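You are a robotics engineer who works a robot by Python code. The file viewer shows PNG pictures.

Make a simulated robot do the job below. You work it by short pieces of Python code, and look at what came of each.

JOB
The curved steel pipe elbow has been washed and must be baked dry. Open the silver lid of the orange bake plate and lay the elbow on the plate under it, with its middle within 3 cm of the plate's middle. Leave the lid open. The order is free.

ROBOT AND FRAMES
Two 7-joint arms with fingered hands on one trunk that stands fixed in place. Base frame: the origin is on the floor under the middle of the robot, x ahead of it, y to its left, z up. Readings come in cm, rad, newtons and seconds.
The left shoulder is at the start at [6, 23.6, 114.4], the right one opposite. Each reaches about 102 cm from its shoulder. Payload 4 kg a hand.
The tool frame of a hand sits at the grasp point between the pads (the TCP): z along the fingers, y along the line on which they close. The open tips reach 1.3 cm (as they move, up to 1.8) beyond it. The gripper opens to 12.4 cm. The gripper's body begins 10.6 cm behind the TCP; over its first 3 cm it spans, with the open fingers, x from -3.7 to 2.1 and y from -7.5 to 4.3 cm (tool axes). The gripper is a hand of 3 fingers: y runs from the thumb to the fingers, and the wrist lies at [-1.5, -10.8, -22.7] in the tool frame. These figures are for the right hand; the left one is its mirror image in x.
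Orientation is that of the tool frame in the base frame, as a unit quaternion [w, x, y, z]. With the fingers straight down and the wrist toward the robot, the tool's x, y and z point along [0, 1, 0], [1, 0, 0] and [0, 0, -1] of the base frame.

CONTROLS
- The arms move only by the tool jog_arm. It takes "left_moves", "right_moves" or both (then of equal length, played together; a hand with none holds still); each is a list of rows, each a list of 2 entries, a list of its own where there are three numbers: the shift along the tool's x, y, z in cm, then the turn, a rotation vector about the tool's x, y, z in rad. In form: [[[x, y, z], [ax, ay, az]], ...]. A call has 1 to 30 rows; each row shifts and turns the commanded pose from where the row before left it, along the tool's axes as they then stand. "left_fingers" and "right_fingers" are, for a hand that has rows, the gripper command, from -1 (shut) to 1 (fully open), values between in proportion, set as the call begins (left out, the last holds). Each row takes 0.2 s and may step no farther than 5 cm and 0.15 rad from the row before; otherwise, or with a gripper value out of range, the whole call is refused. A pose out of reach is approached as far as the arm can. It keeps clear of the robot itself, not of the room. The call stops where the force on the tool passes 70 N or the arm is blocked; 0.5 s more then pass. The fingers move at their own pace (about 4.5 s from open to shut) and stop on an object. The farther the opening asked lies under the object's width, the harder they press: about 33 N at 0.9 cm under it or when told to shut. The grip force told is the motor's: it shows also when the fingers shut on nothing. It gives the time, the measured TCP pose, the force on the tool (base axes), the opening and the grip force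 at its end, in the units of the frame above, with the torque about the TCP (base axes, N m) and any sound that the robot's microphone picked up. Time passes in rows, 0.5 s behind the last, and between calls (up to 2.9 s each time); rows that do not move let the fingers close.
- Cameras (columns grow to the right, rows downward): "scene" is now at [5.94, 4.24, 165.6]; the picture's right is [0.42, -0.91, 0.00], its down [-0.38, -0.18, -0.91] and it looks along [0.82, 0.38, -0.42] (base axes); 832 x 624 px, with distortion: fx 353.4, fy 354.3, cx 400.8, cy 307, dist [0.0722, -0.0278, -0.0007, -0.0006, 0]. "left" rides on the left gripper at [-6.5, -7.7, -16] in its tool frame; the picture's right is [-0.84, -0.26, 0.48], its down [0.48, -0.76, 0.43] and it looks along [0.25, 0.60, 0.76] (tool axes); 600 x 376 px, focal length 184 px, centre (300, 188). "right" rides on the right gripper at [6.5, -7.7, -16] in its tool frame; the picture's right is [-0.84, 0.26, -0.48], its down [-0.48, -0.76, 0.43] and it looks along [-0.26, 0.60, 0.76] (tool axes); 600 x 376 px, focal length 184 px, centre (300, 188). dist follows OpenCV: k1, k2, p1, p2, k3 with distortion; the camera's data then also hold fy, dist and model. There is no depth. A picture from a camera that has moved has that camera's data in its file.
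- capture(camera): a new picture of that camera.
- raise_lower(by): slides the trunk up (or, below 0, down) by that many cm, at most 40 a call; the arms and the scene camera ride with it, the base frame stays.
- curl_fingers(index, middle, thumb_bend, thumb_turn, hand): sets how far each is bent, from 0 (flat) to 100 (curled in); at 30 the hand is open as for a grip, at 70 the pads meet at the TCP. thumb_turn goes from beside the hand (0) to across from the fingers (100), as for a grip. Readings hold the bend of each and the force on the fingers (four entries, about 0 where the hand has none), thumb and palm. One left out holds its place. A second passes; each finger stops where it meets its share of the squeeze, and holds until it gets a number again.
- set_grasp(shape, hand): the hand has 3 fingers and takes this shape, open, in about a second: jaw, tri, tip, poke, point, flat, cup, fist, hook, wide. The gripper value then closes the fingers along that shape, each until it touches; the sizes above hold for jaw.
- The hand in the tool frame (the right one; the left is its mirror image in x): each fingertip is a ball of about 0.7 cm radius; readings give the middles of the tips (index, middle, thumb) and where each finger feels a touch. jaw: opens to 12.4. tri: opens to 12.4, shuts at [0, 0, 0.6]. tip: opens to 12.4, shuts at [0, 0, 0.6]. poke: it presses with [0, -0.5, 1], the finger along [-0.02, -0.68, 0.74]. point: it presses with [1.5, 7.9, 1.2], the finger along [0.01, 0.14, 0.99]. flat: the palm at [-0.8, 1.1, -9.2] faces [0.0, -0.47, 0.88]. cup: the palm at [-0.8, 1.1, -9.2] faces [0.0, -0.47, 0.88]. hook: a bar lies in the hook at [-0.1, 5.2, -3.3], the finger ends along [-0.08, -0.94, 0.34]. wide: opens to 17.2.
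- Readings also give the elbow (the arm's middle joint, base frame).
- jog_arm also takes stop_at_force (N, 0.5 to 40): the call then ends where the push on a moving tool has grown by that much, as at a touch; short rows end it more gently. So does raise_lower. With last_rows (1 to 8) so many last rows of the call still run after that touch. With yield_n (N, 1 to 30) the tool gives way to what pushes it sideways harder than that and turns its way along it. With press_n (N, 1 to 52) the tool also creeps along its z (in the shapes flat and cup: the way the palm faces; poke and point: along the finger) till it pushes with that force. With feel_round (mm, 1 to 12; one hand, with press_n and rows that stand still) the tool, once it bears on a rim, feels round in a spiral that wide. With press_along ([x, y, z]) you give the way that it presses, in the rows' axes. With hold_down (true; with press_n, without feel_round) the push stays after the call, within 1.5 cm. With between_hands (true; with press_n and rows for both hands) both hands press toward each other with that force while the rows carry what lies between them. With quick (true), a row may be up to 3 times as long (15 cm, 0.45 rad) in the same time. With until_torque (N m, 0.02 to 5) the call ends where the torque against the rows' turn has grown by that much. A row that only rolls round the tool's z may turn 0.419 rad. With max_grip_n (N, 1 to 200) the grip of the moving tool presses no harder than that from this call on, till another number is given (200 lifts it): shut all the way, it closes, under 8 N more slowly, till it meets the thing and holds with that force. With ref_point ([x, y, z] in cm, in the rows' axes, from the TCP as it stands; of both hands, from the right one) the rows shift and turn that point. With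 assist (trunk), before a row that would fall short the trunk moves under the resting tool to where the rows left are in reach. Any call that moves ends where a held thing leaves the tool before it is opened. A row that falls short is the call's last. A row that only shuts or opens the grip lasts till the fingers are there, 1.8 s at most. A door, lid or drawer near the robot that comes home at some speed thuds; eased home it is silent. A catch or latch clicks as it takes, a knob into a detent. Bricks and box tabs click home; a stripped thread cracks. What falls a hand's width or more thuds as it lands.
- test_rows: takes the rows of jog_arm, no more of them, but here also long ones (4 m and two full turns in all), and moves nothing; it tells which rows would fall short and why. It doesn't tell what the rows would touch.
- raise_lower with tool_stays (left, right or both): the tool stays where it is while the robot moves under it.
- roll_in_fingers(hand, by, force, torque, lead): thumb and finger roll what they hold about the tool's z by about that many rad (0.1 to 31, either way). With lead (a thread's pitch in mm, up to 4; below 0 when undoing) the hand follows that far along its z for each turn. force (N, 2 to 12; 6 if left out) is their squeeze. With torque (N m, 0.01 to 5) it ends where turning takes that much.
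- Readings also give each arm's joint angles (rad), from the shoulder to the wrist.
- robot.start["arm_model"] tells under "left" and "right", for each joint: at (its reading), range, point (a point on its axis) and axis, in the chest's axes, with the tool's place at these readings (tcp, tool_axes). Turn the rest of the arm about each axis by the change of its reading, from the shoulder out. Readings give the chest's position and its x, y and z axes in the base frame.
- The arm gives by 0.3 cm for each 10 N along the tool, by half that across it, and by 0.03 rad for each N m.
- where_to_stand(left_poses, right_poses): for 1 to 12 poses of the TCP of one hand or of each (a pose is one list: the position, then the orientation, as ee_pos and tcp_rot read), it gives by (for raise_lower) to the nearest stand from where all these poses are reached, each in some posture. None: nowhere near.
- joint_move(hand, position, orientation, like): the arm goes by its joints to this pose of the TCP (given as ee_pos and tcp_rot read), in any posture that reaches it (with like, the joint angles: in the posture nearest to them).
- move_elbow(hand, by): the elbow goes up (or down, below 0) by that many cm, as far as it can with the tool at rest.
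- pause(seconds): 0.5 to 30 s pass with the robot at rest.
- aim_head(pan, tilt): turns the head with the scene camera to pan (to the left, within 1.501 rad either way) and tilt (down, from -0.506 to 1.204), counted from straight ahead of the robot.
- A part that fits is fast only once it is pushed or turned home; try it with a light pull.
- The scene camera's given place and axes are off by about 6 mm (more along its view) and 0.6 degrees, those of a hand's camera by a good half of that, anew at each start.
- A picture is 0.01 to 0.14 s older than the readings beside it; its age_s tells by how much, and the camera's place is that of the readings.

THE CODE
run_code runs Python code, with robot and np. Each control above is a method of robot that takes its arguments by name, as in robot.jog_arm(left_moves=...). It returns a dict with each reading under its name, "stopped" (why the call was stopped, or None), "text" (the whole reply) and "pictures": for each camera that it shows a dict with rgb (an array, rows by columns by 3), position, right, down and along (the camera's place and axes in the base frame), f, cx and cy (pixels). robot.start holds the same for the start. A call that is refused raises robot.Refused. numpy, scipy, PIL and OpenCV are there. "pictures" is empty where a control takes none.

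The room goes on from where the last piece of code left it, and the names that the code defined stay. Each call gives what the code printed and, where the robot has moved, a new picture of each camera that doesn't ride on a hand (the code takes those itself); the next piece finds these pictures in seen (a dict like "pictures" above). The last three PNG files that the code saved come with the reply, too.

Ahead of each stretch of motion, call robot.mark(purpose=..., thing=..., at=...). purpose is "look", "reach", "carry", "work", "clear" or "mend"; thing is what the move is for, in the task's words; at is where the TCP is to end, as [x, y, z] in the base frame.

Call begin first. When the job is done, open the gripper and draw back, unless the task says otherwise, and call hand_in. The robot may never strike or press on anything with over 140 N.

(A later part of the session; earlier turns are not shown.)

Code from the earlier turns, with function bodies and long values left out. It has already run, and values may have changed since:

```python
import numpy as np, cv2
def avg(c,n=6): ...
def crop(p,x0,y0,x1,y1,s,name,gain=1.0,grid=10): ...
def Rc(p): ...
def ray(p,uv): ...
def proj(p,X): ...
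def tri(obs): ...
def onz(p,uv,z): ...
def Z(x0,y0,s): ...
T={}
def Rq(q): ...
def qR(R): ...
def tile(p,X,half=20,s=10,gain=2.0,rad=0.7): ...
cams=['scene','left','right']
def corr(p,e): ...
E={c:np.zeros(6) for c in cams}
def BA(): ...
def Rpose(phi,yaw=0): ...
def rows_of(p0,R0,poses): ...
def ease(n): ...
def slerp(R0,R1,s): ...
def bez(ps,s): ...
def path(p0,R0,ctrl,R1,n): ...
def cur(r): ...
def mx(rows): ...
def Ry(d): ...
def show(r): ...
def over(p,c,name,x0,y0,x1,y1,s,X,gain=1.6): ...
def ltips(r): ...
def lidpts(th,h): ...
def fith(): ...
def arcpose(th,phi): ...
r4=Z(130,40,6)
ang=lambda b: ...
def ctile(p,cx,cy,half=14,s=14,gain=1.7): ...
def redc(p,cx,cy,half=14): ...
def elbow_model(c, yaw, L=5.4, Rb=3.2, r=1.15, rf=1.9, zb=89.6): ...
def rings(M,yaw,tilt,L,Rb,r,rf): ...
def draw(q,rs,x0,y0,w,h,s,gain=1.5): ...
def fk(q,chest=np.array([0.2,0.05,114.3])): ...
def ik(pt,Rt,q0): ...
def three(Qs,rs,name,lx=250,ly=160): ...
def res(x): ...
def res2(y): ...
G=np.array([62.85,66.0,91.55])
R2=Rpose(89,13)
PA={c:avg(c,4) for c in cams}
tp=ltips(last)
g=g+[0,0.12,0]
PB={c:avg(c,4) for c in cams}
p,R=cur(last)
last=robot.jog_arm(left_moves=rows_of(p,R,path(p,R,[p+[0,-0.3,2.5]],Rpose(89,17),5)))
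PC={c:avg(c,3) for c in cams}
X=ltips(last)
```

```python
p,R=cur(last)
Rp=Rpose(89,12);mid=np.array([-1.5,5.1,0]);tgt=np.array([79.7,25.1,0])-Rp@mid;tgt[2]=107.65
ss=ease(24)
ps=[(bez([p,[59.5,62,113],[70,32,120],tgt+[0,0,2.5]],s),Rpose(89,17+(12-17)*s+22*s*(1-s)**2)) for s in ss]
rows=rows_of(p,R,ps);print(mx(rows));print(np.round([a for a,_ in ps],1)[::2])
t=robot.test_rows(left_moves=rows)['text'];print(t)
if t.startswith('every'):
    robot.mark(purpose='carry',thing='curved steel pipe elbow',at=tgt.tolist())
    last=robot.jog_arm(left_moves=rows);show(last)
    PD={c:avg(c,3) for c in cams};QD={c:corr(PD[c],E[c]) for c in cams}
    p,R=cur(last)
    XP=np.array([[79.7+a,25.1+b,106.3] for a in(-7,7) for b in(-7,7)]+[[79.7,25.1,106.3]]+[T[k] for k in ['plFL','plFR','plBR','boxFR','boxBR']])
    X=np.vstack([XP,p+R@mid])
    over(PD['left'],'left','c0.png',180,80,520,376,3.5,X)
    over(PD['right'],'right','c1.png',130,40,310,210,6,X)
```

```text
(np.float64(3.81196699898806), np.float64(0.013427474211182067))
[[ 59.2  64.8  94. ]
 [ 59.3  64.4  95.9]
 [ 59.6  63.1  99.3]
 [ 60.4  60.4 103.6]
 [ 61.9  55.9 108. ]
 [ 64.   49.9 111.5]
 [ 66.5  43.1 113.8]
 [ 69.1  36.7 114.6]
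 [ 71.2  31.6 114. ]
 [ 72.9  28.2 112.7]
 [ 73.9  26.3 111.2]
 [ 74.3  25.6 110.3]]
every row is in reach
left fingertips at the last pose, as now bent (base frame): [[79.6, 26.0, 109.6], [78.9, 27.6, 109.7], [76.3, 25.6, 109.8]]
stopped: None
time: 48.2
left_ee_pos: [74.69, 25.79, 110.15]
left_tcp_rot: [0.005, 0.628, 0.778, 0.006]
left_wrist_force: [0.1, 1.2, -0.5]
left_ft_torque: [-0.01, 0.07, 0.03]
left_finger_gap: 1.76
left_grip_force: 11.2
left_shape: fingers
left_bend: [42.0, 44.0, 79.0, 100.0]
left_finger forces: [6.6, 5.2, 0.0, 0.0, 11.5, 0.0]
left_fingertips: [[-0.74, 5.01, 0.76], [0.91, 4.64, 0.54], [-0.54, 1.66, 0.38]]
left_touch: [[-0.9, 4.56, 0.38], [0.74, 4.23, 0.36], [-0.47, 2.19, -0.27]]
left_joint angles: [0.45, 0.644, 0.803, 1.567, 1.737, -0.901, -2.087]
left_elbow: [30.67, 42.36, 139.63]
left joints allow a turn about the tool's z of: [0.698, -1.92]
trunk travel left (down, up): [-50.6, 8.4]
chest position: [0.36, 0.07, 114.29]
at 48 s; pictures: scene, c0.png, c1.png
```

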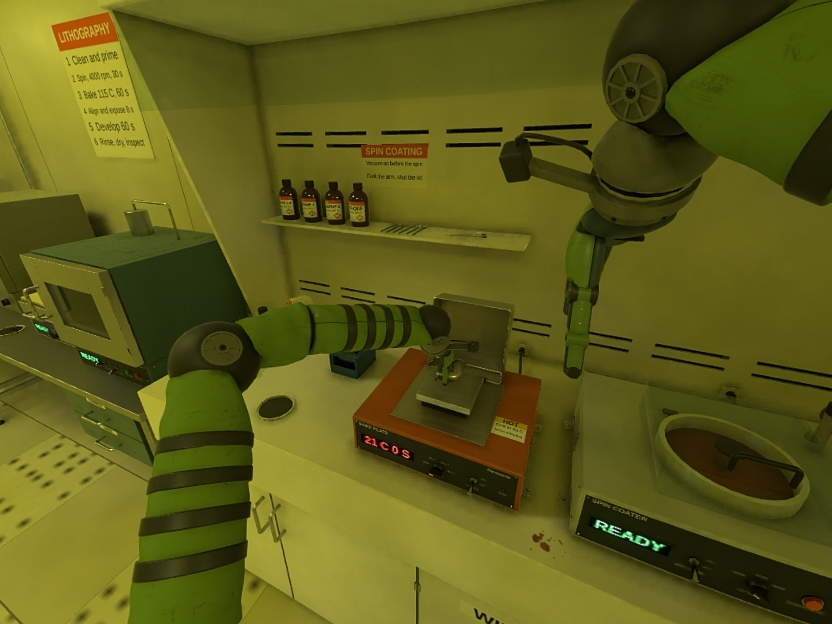

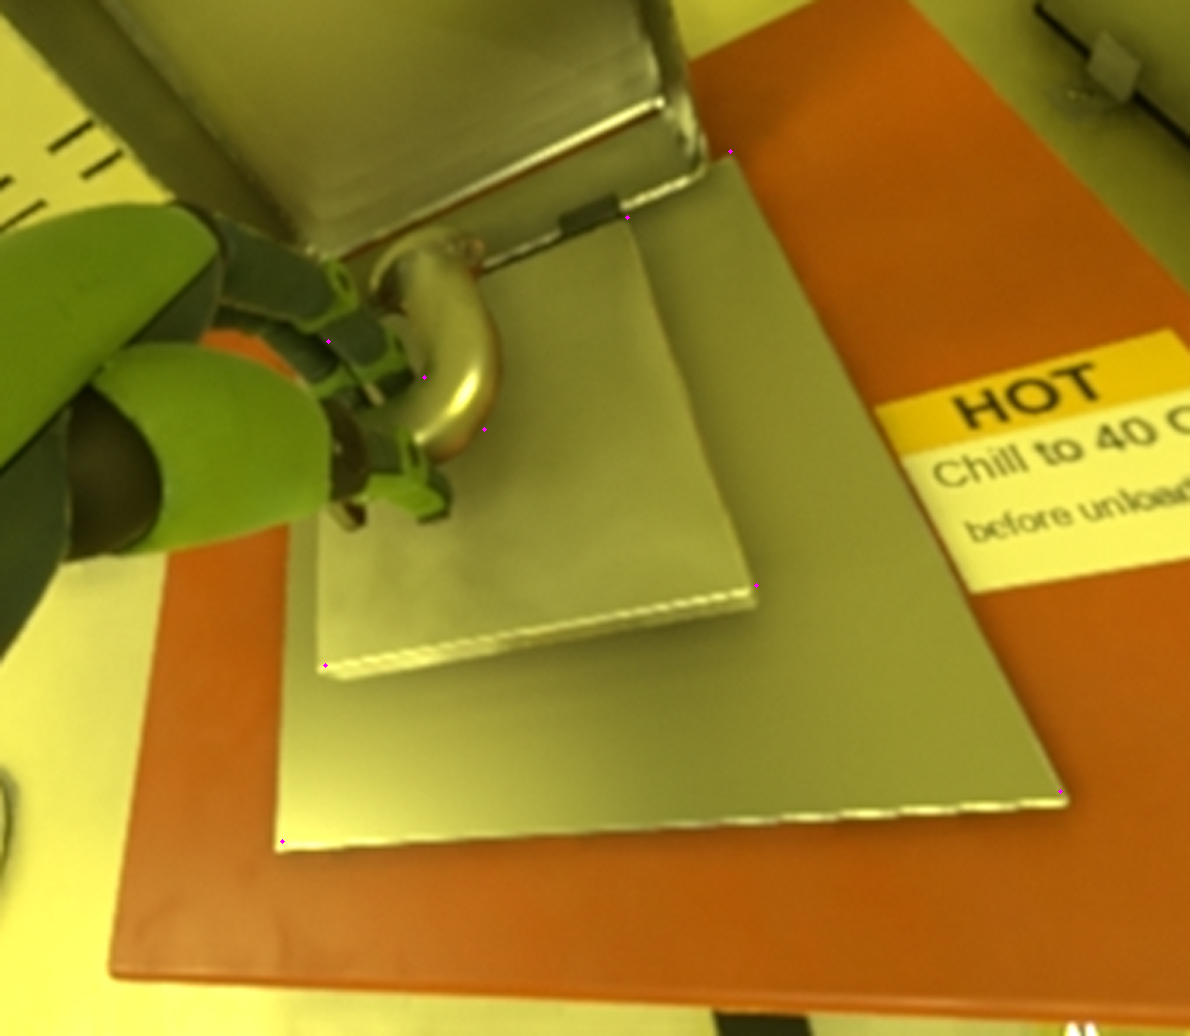

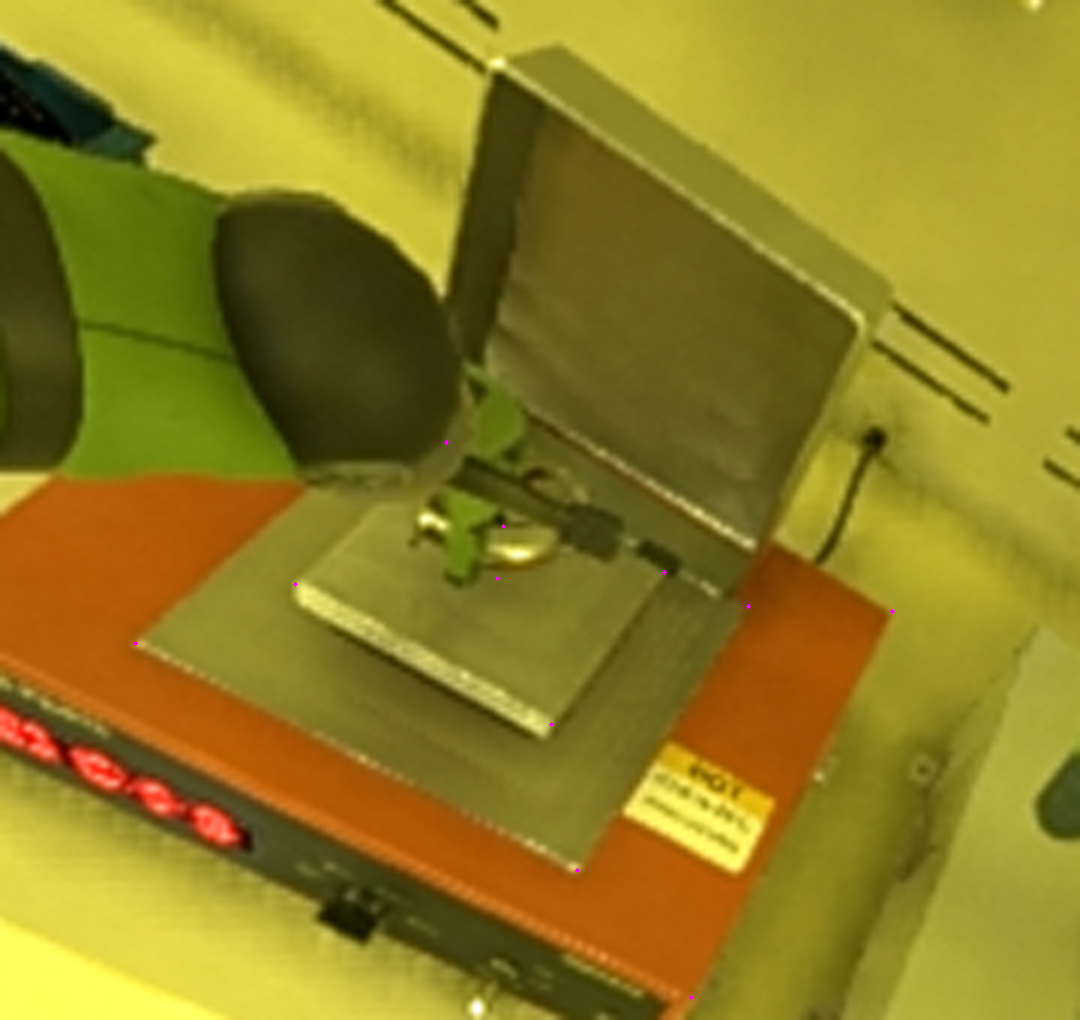

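```python
p,R=cur(last)
dz=np.cumsum([.4,.5,.5,.4,.3,.2,.15,.15,.12,.12,.12,.12])
ps=[(p+[-0.35*min(1,d/1.8),-0.1*min(1,d/1.8),-d],R) for d in dz]
last=robot.jog_arm(left_moves=rows_of(p,R,ps),stop_at_force=3)
show(last)
```

```text
stopped: stopped in row 7 (left hand): the force on the tool changed by as much as was asked; the commanded pose now lies on the row's line, as far along as the tool got
time: 50.1
left_ee_pos: [74.3, 25.61, 108.22]
left_tcp_rot: [0.006, 0.629, 0.778, 0.006]
left_wrist_force: [0.6, 0.2, -0.6]
left_ft_torque: [-0.02, 0.04, -0.05]
left_finger_gap: 1.75
left_grip_force: 12.3
left_shape: fingers
left_bend: [42.0, 44.0, 79.0, 100.0]
left_finger forces: [6.5, 5.7, 0.1, 0.0, 11.5, 0.1]
left_fingertips: [[-0.75, 4.97, 0.69], [0.91, 4.64, 0.54], [-0.54, 1.66, 0.38]]
left_touch: [[-0.87, 4.61, 0.29], [0.84, 4.27, 0.24], [-0.47, 2.17, -0.2]]
left_joint angles: [0.452, 0.653, 0.782, 1.604, 1.698, -0.869, -2.039]
left_elbow: [30.81, 42.37, 138.97]
left joints allow a turn about the tool's z of: [0.698, -1.92]
trunk travel left (down, up): [-50.6, 8.4]
chest position: [0.35, 0.07, 114.28]
stopped in row 7 (left hand): the force on the tool changed by as much as was asked; the commanded pose now lies on the row's line, as far along as the tool got
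at 50 s; pictures: scene
```

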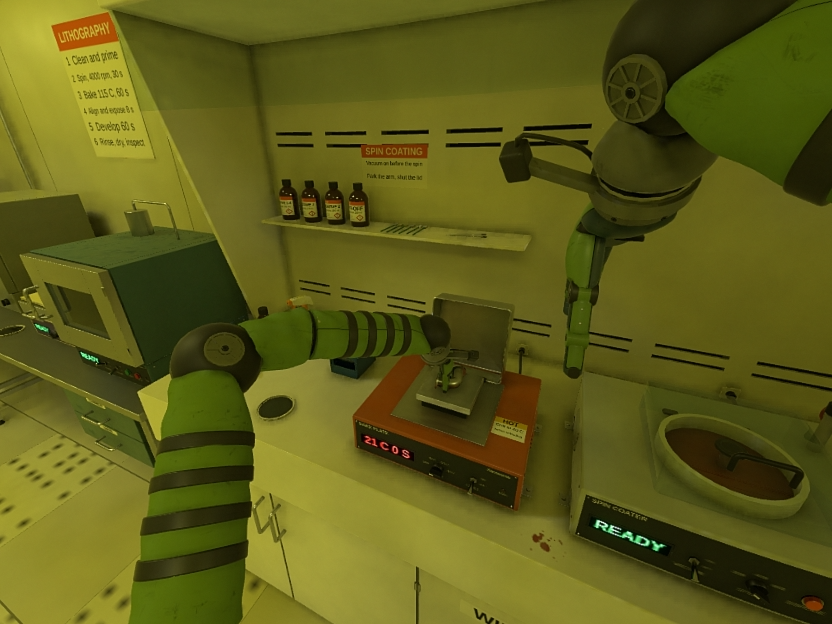

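```python
robot.mark(purpose='clear',thing='curved steel pipe elbow',at=[56,33,126])
last=robot.curl_fingers(index=31,middle=31,thumb_bend=75,hand='left')
show(last)
PE={c:avg(c,3) for c in cams}
over(PE['left'],'left','c0.png',180,80,520,376,3.5,XP)
```

```text
stopped: None
time: 51.6
left_ee_pos: [74.26, 25.58, 108.2]
left_tcp_rot: [0.006, 0.628, 0.778, 0.006]
left_wrist_force: [0.1, -1.1, 0.9]
left_mean force: [-0.05, 0.0, 0.17]
left_ft_torque: [0.01, -0.01, -0.01]
left_finger_gap: 4.63
left_grip_force: 0.0
left_shape: fingers
left_bend: [31.0, 31.0, 74.0, 100.0]
left_finger forces: [0.0, 0.1, 0.0, 0.0, 0.1, 0.0]
left_fingertips: [[-0.78, 6.63, 0.58], [0.89, 6.7, 0.47], [-0.17, 0.65, 0.6]]
left_joint angles: [0.452, 0.653, 0.782, 1.606, 1.696, -0.869, -2.035]
left_elbow: [30.85, 42.24, 139.43]
trunk travel left (down, up): [-50.6, 8.4]
chest position: [0.35, 0.07, 114.29]
at 52 s; pictures: scene, c0.png
```

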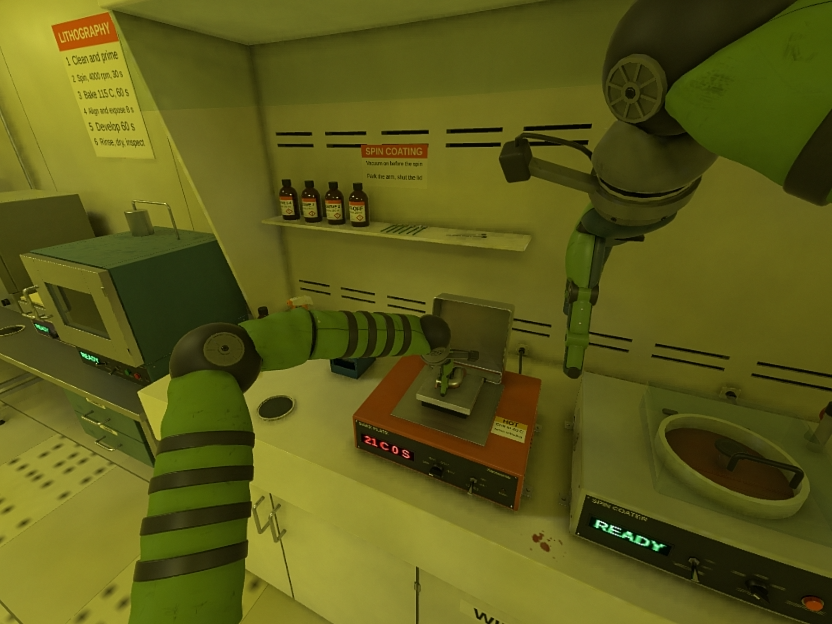

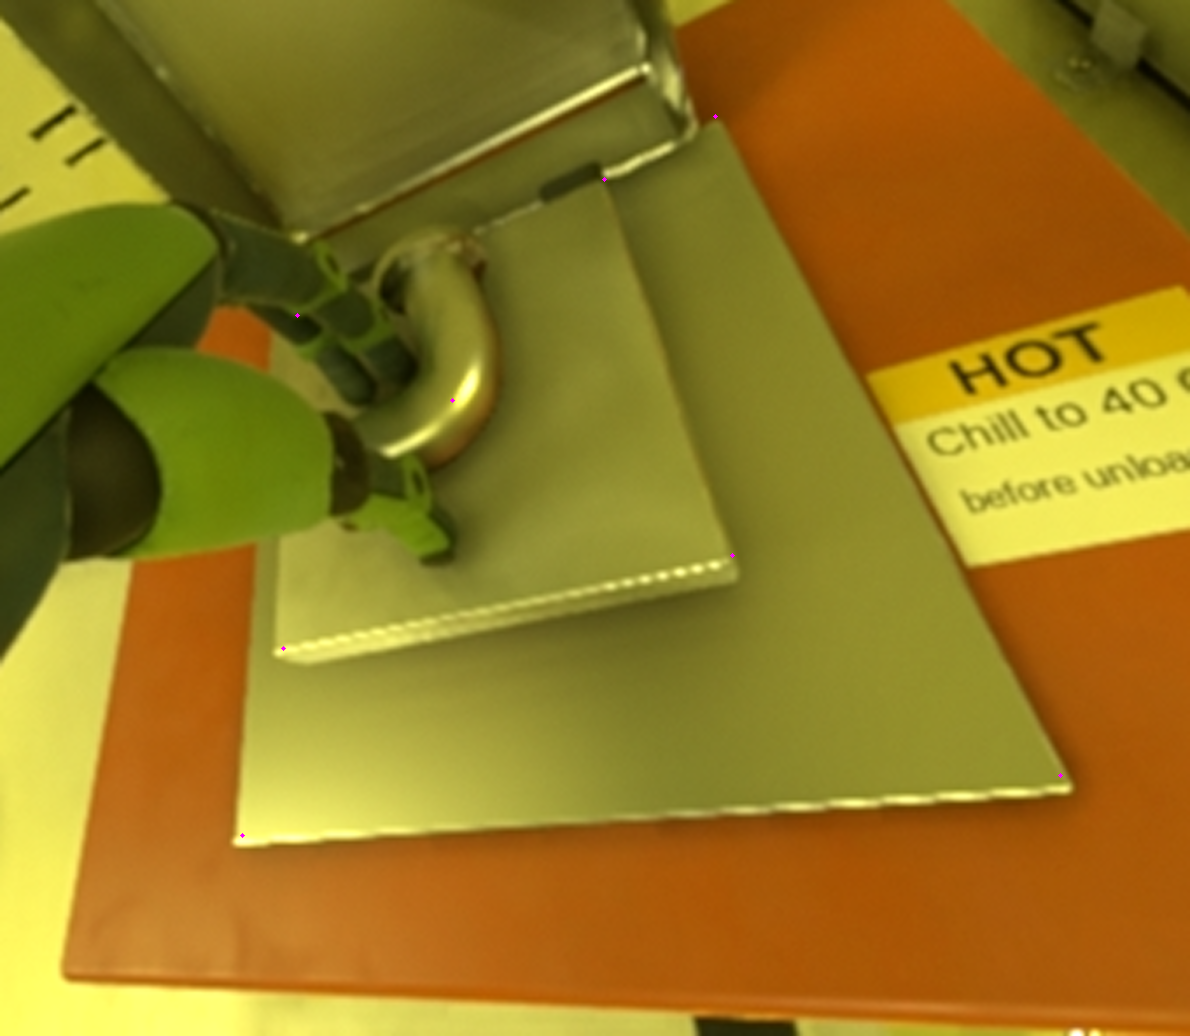

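```python
p,R=cur(last)
e1=p+[-0.3,0,8];end=np.array([55,38,126.]);Rend=Rpose(85,18)
r1=rows_of(p,R,path(p,R,[p+[0,0,5],e1],R,7));r2_=rows_of(e1,R,path(e1,R,[e1+[-5,2,7],end],Rend,13))
t=robot.test_rows(left_moves=r1+r2_)['text'];print(t,mx(r2_))
if t.startswith('every'):
    robot.mark(purpose='clear',thing='curved steel pipe elbow',at=end.tolist())
    last=robot.jog_arm(left_moves=r1)
    PF=avg('left',3)
    if last['stopped'] is None:
        last=robot.jog_arm(left_moves=r2_,left_fingers=1)
    show(last)
    PG={c:avg(c,4) for c in cams};QG={c:corr(PG[c],E[c]) for c in cams}
    over(PF,'left','c0.png',240,140,460,330,5,XP)
    over(PG['right'],'right','c1.png',130,40,310,210,6,XP)
    over(PG['scene'],'scene','c2.png',370,280,550,460,6,XP)
```

```text
every row is in reach
left fingertips at the last pose, as now bent (base frame): [[61.5, 39.4, 126.0], [61.0, 41.0, 126.0], [55.6, 38.1, 125.3]] (np.float64(3.162424426196944), np.float64(0.014904946876470277))
stopped: None
time: 57.1
left_ee_pos: [54.98, 38.06, 125.86]
left_tcp_rot: [0.029, 0.59, 0.806, 0.033]
left_wrist_force: [-0.2, 0.5, -0.5]
left_ft_torque: [-0.03, 0.04, 0.0]
left_finger_gap: 12.4
left_grip_force: 0.0
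left_shape: jaw
left_bend: [30.0, 30.0, 26.0, 98.0]
left_finger forces: [0.1, 0.1, 0.0, 0.0, 0.0, 0.0]
left_fingertips: [[-0.76, 6.68, 0.48], [0.92, 6.89, 0.39], [0.05, -6.9, 0.26]]
left_joint angles: [0.871, -0.175, 0.763, 1.916, 2.627, -0.616, -2.723]
left_elbow: [5.45, 32.47, 153.27]
left joints allow a turn about the tool's z of: [0.175, -2.618]
trunk travel left (down, up): [-50.6, 8.4]
chest position: [0.19, 0.0, 114.21]
at 57 s; pictures: scene, c0.png, c1.png, c2.png
```

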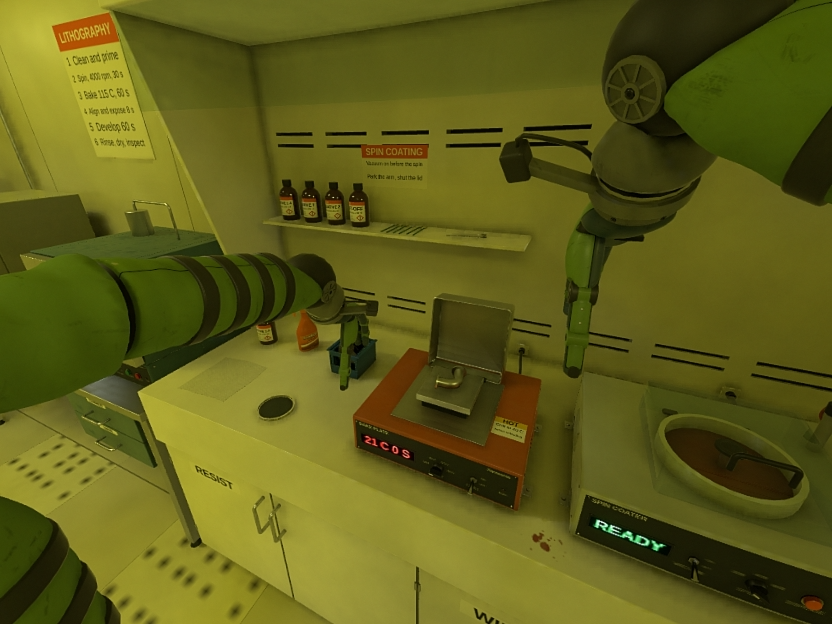

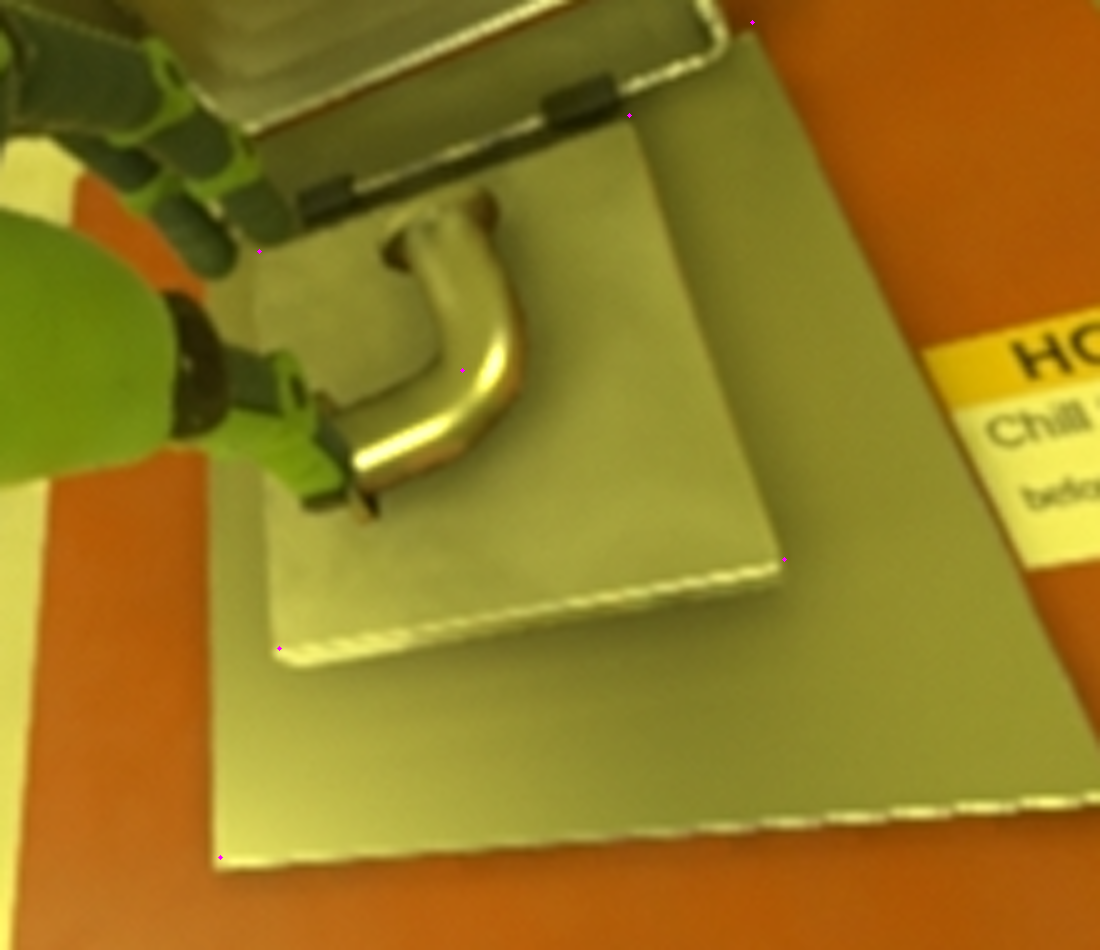

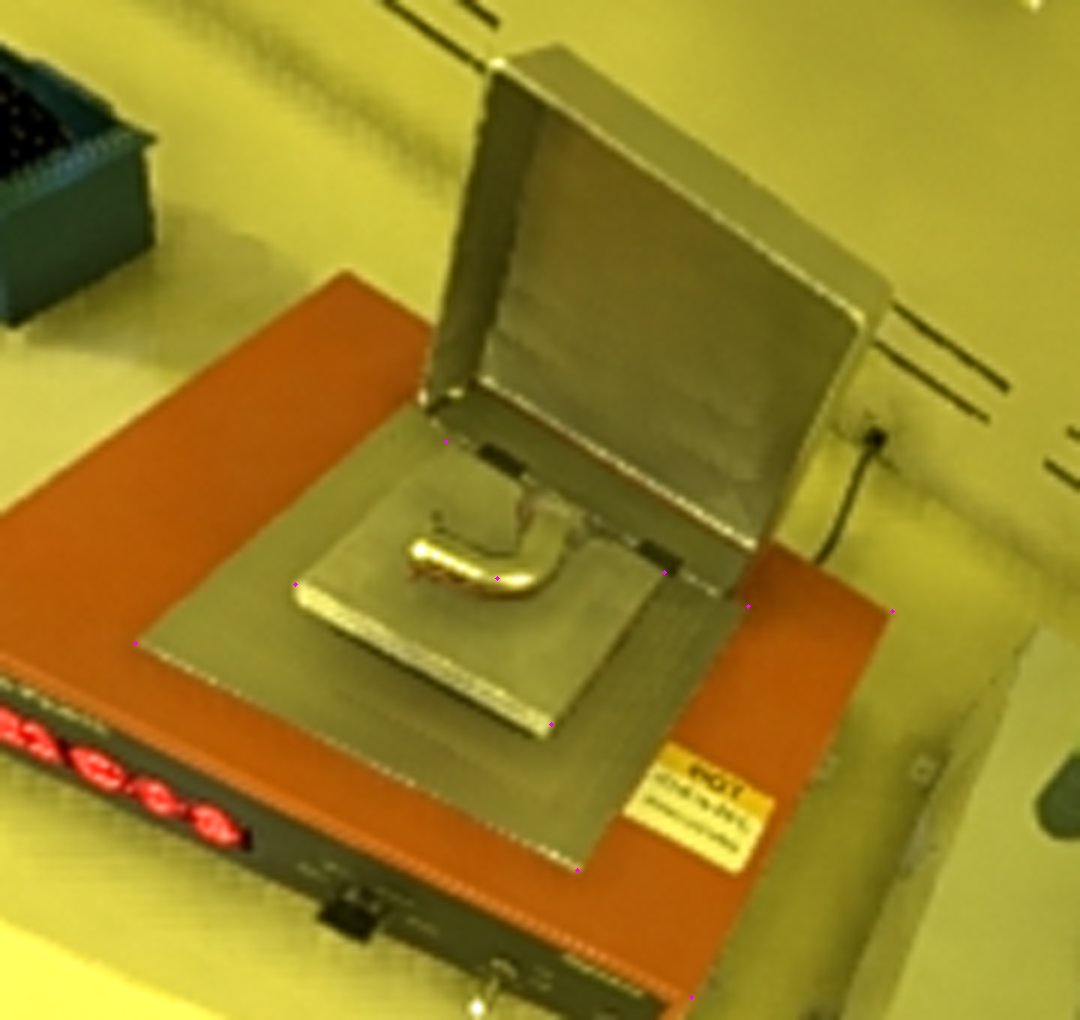

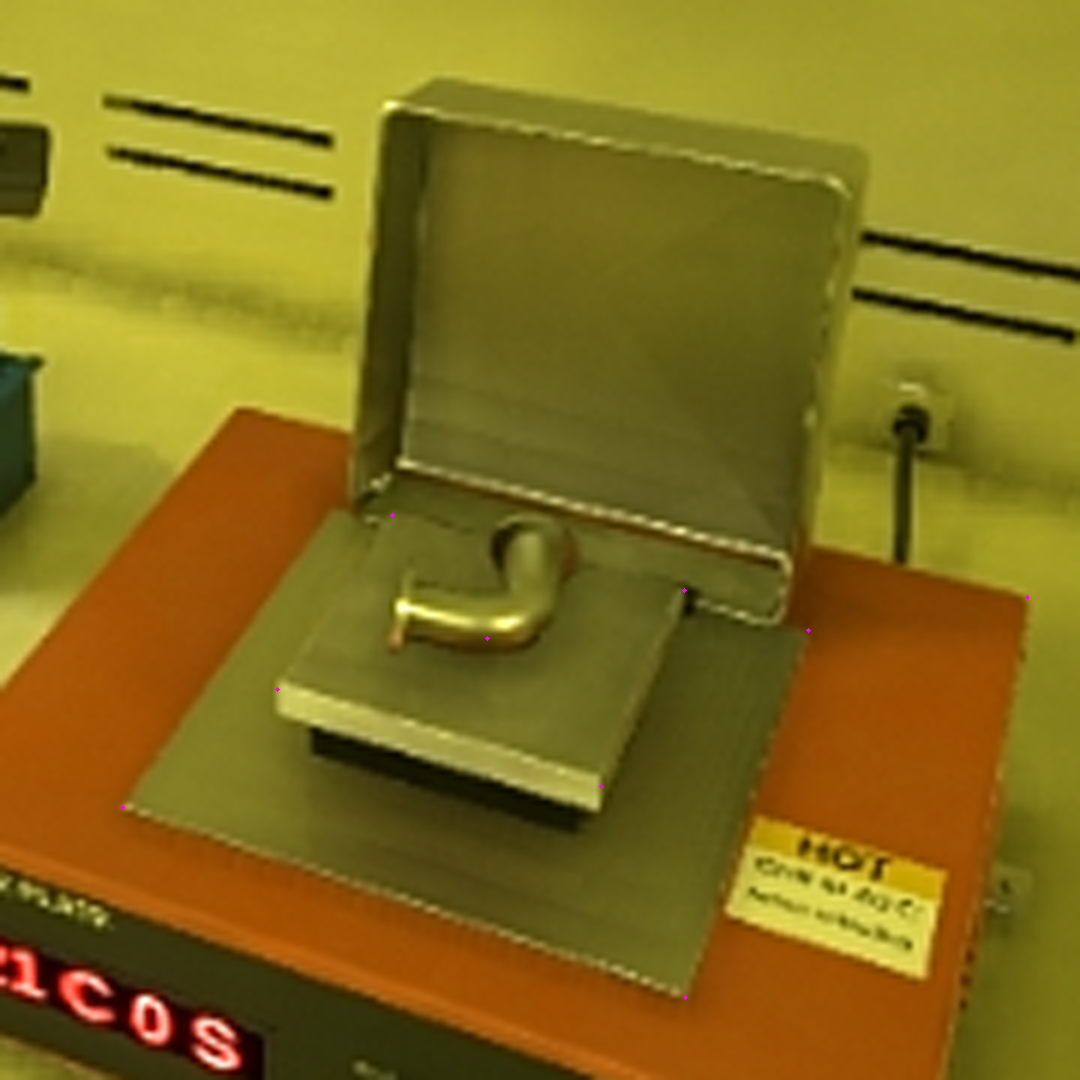

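```python
f_=Z(240,140,5);g_=Z(370,280,6);QF=corr(PF,E['left'])
C=np.mean([onz(QF,f_(*u),106.5) for u in [(252,256),(631,118),(785,566),(273,655)]],0)
A=onz(QF,f_(345,455),108.5);B=onz(QF,f_(440,230),108.5);M=onz(QF,f_(472,385),107.75)
m=M+0.45*((A+B)/2-M);print(C,A,B,M,m,np.linalg.norm((m-C)[:2]))
A2=onz(QG['scene'],g_(403,612),108.5);B2=onz(QG['scene'],g_(533,552),108.5);M2=onz(QG['scene'],g_(512,618),107.75)
m2=M2+0.45*((A2+B2)/2-M2);print(m2,np.linalg.norm((m2-C)[:2]))
X,e=tri([(QG['scene'],g_(390,103)),(QG['right'],r4(497,62))]);print(X,e,ang(X))
```

```text
[ 79.48400223  25.18871689 106.5       ] [ 77.12204717  28.34948821 108.5       ] [ 83.44338503  24.35547813 108.5       ] [ 78.50558929  24.46801955 107.75      ] [ 79.30529635  25.31602818 108.0875    ] 0.21941731081188376
[ 79.98656343  25.02708495 108.0875    ] 0.5279134865423611
[ 94.47152932  35.58861858 124.06600608] [array([0.3, 0.2]), array([-0.3, -0.4])] 100.69015271570292
at 57 s; pictures: none, as the robot has not moved
```

Request:
hand_in()

```text
Handed in.
```

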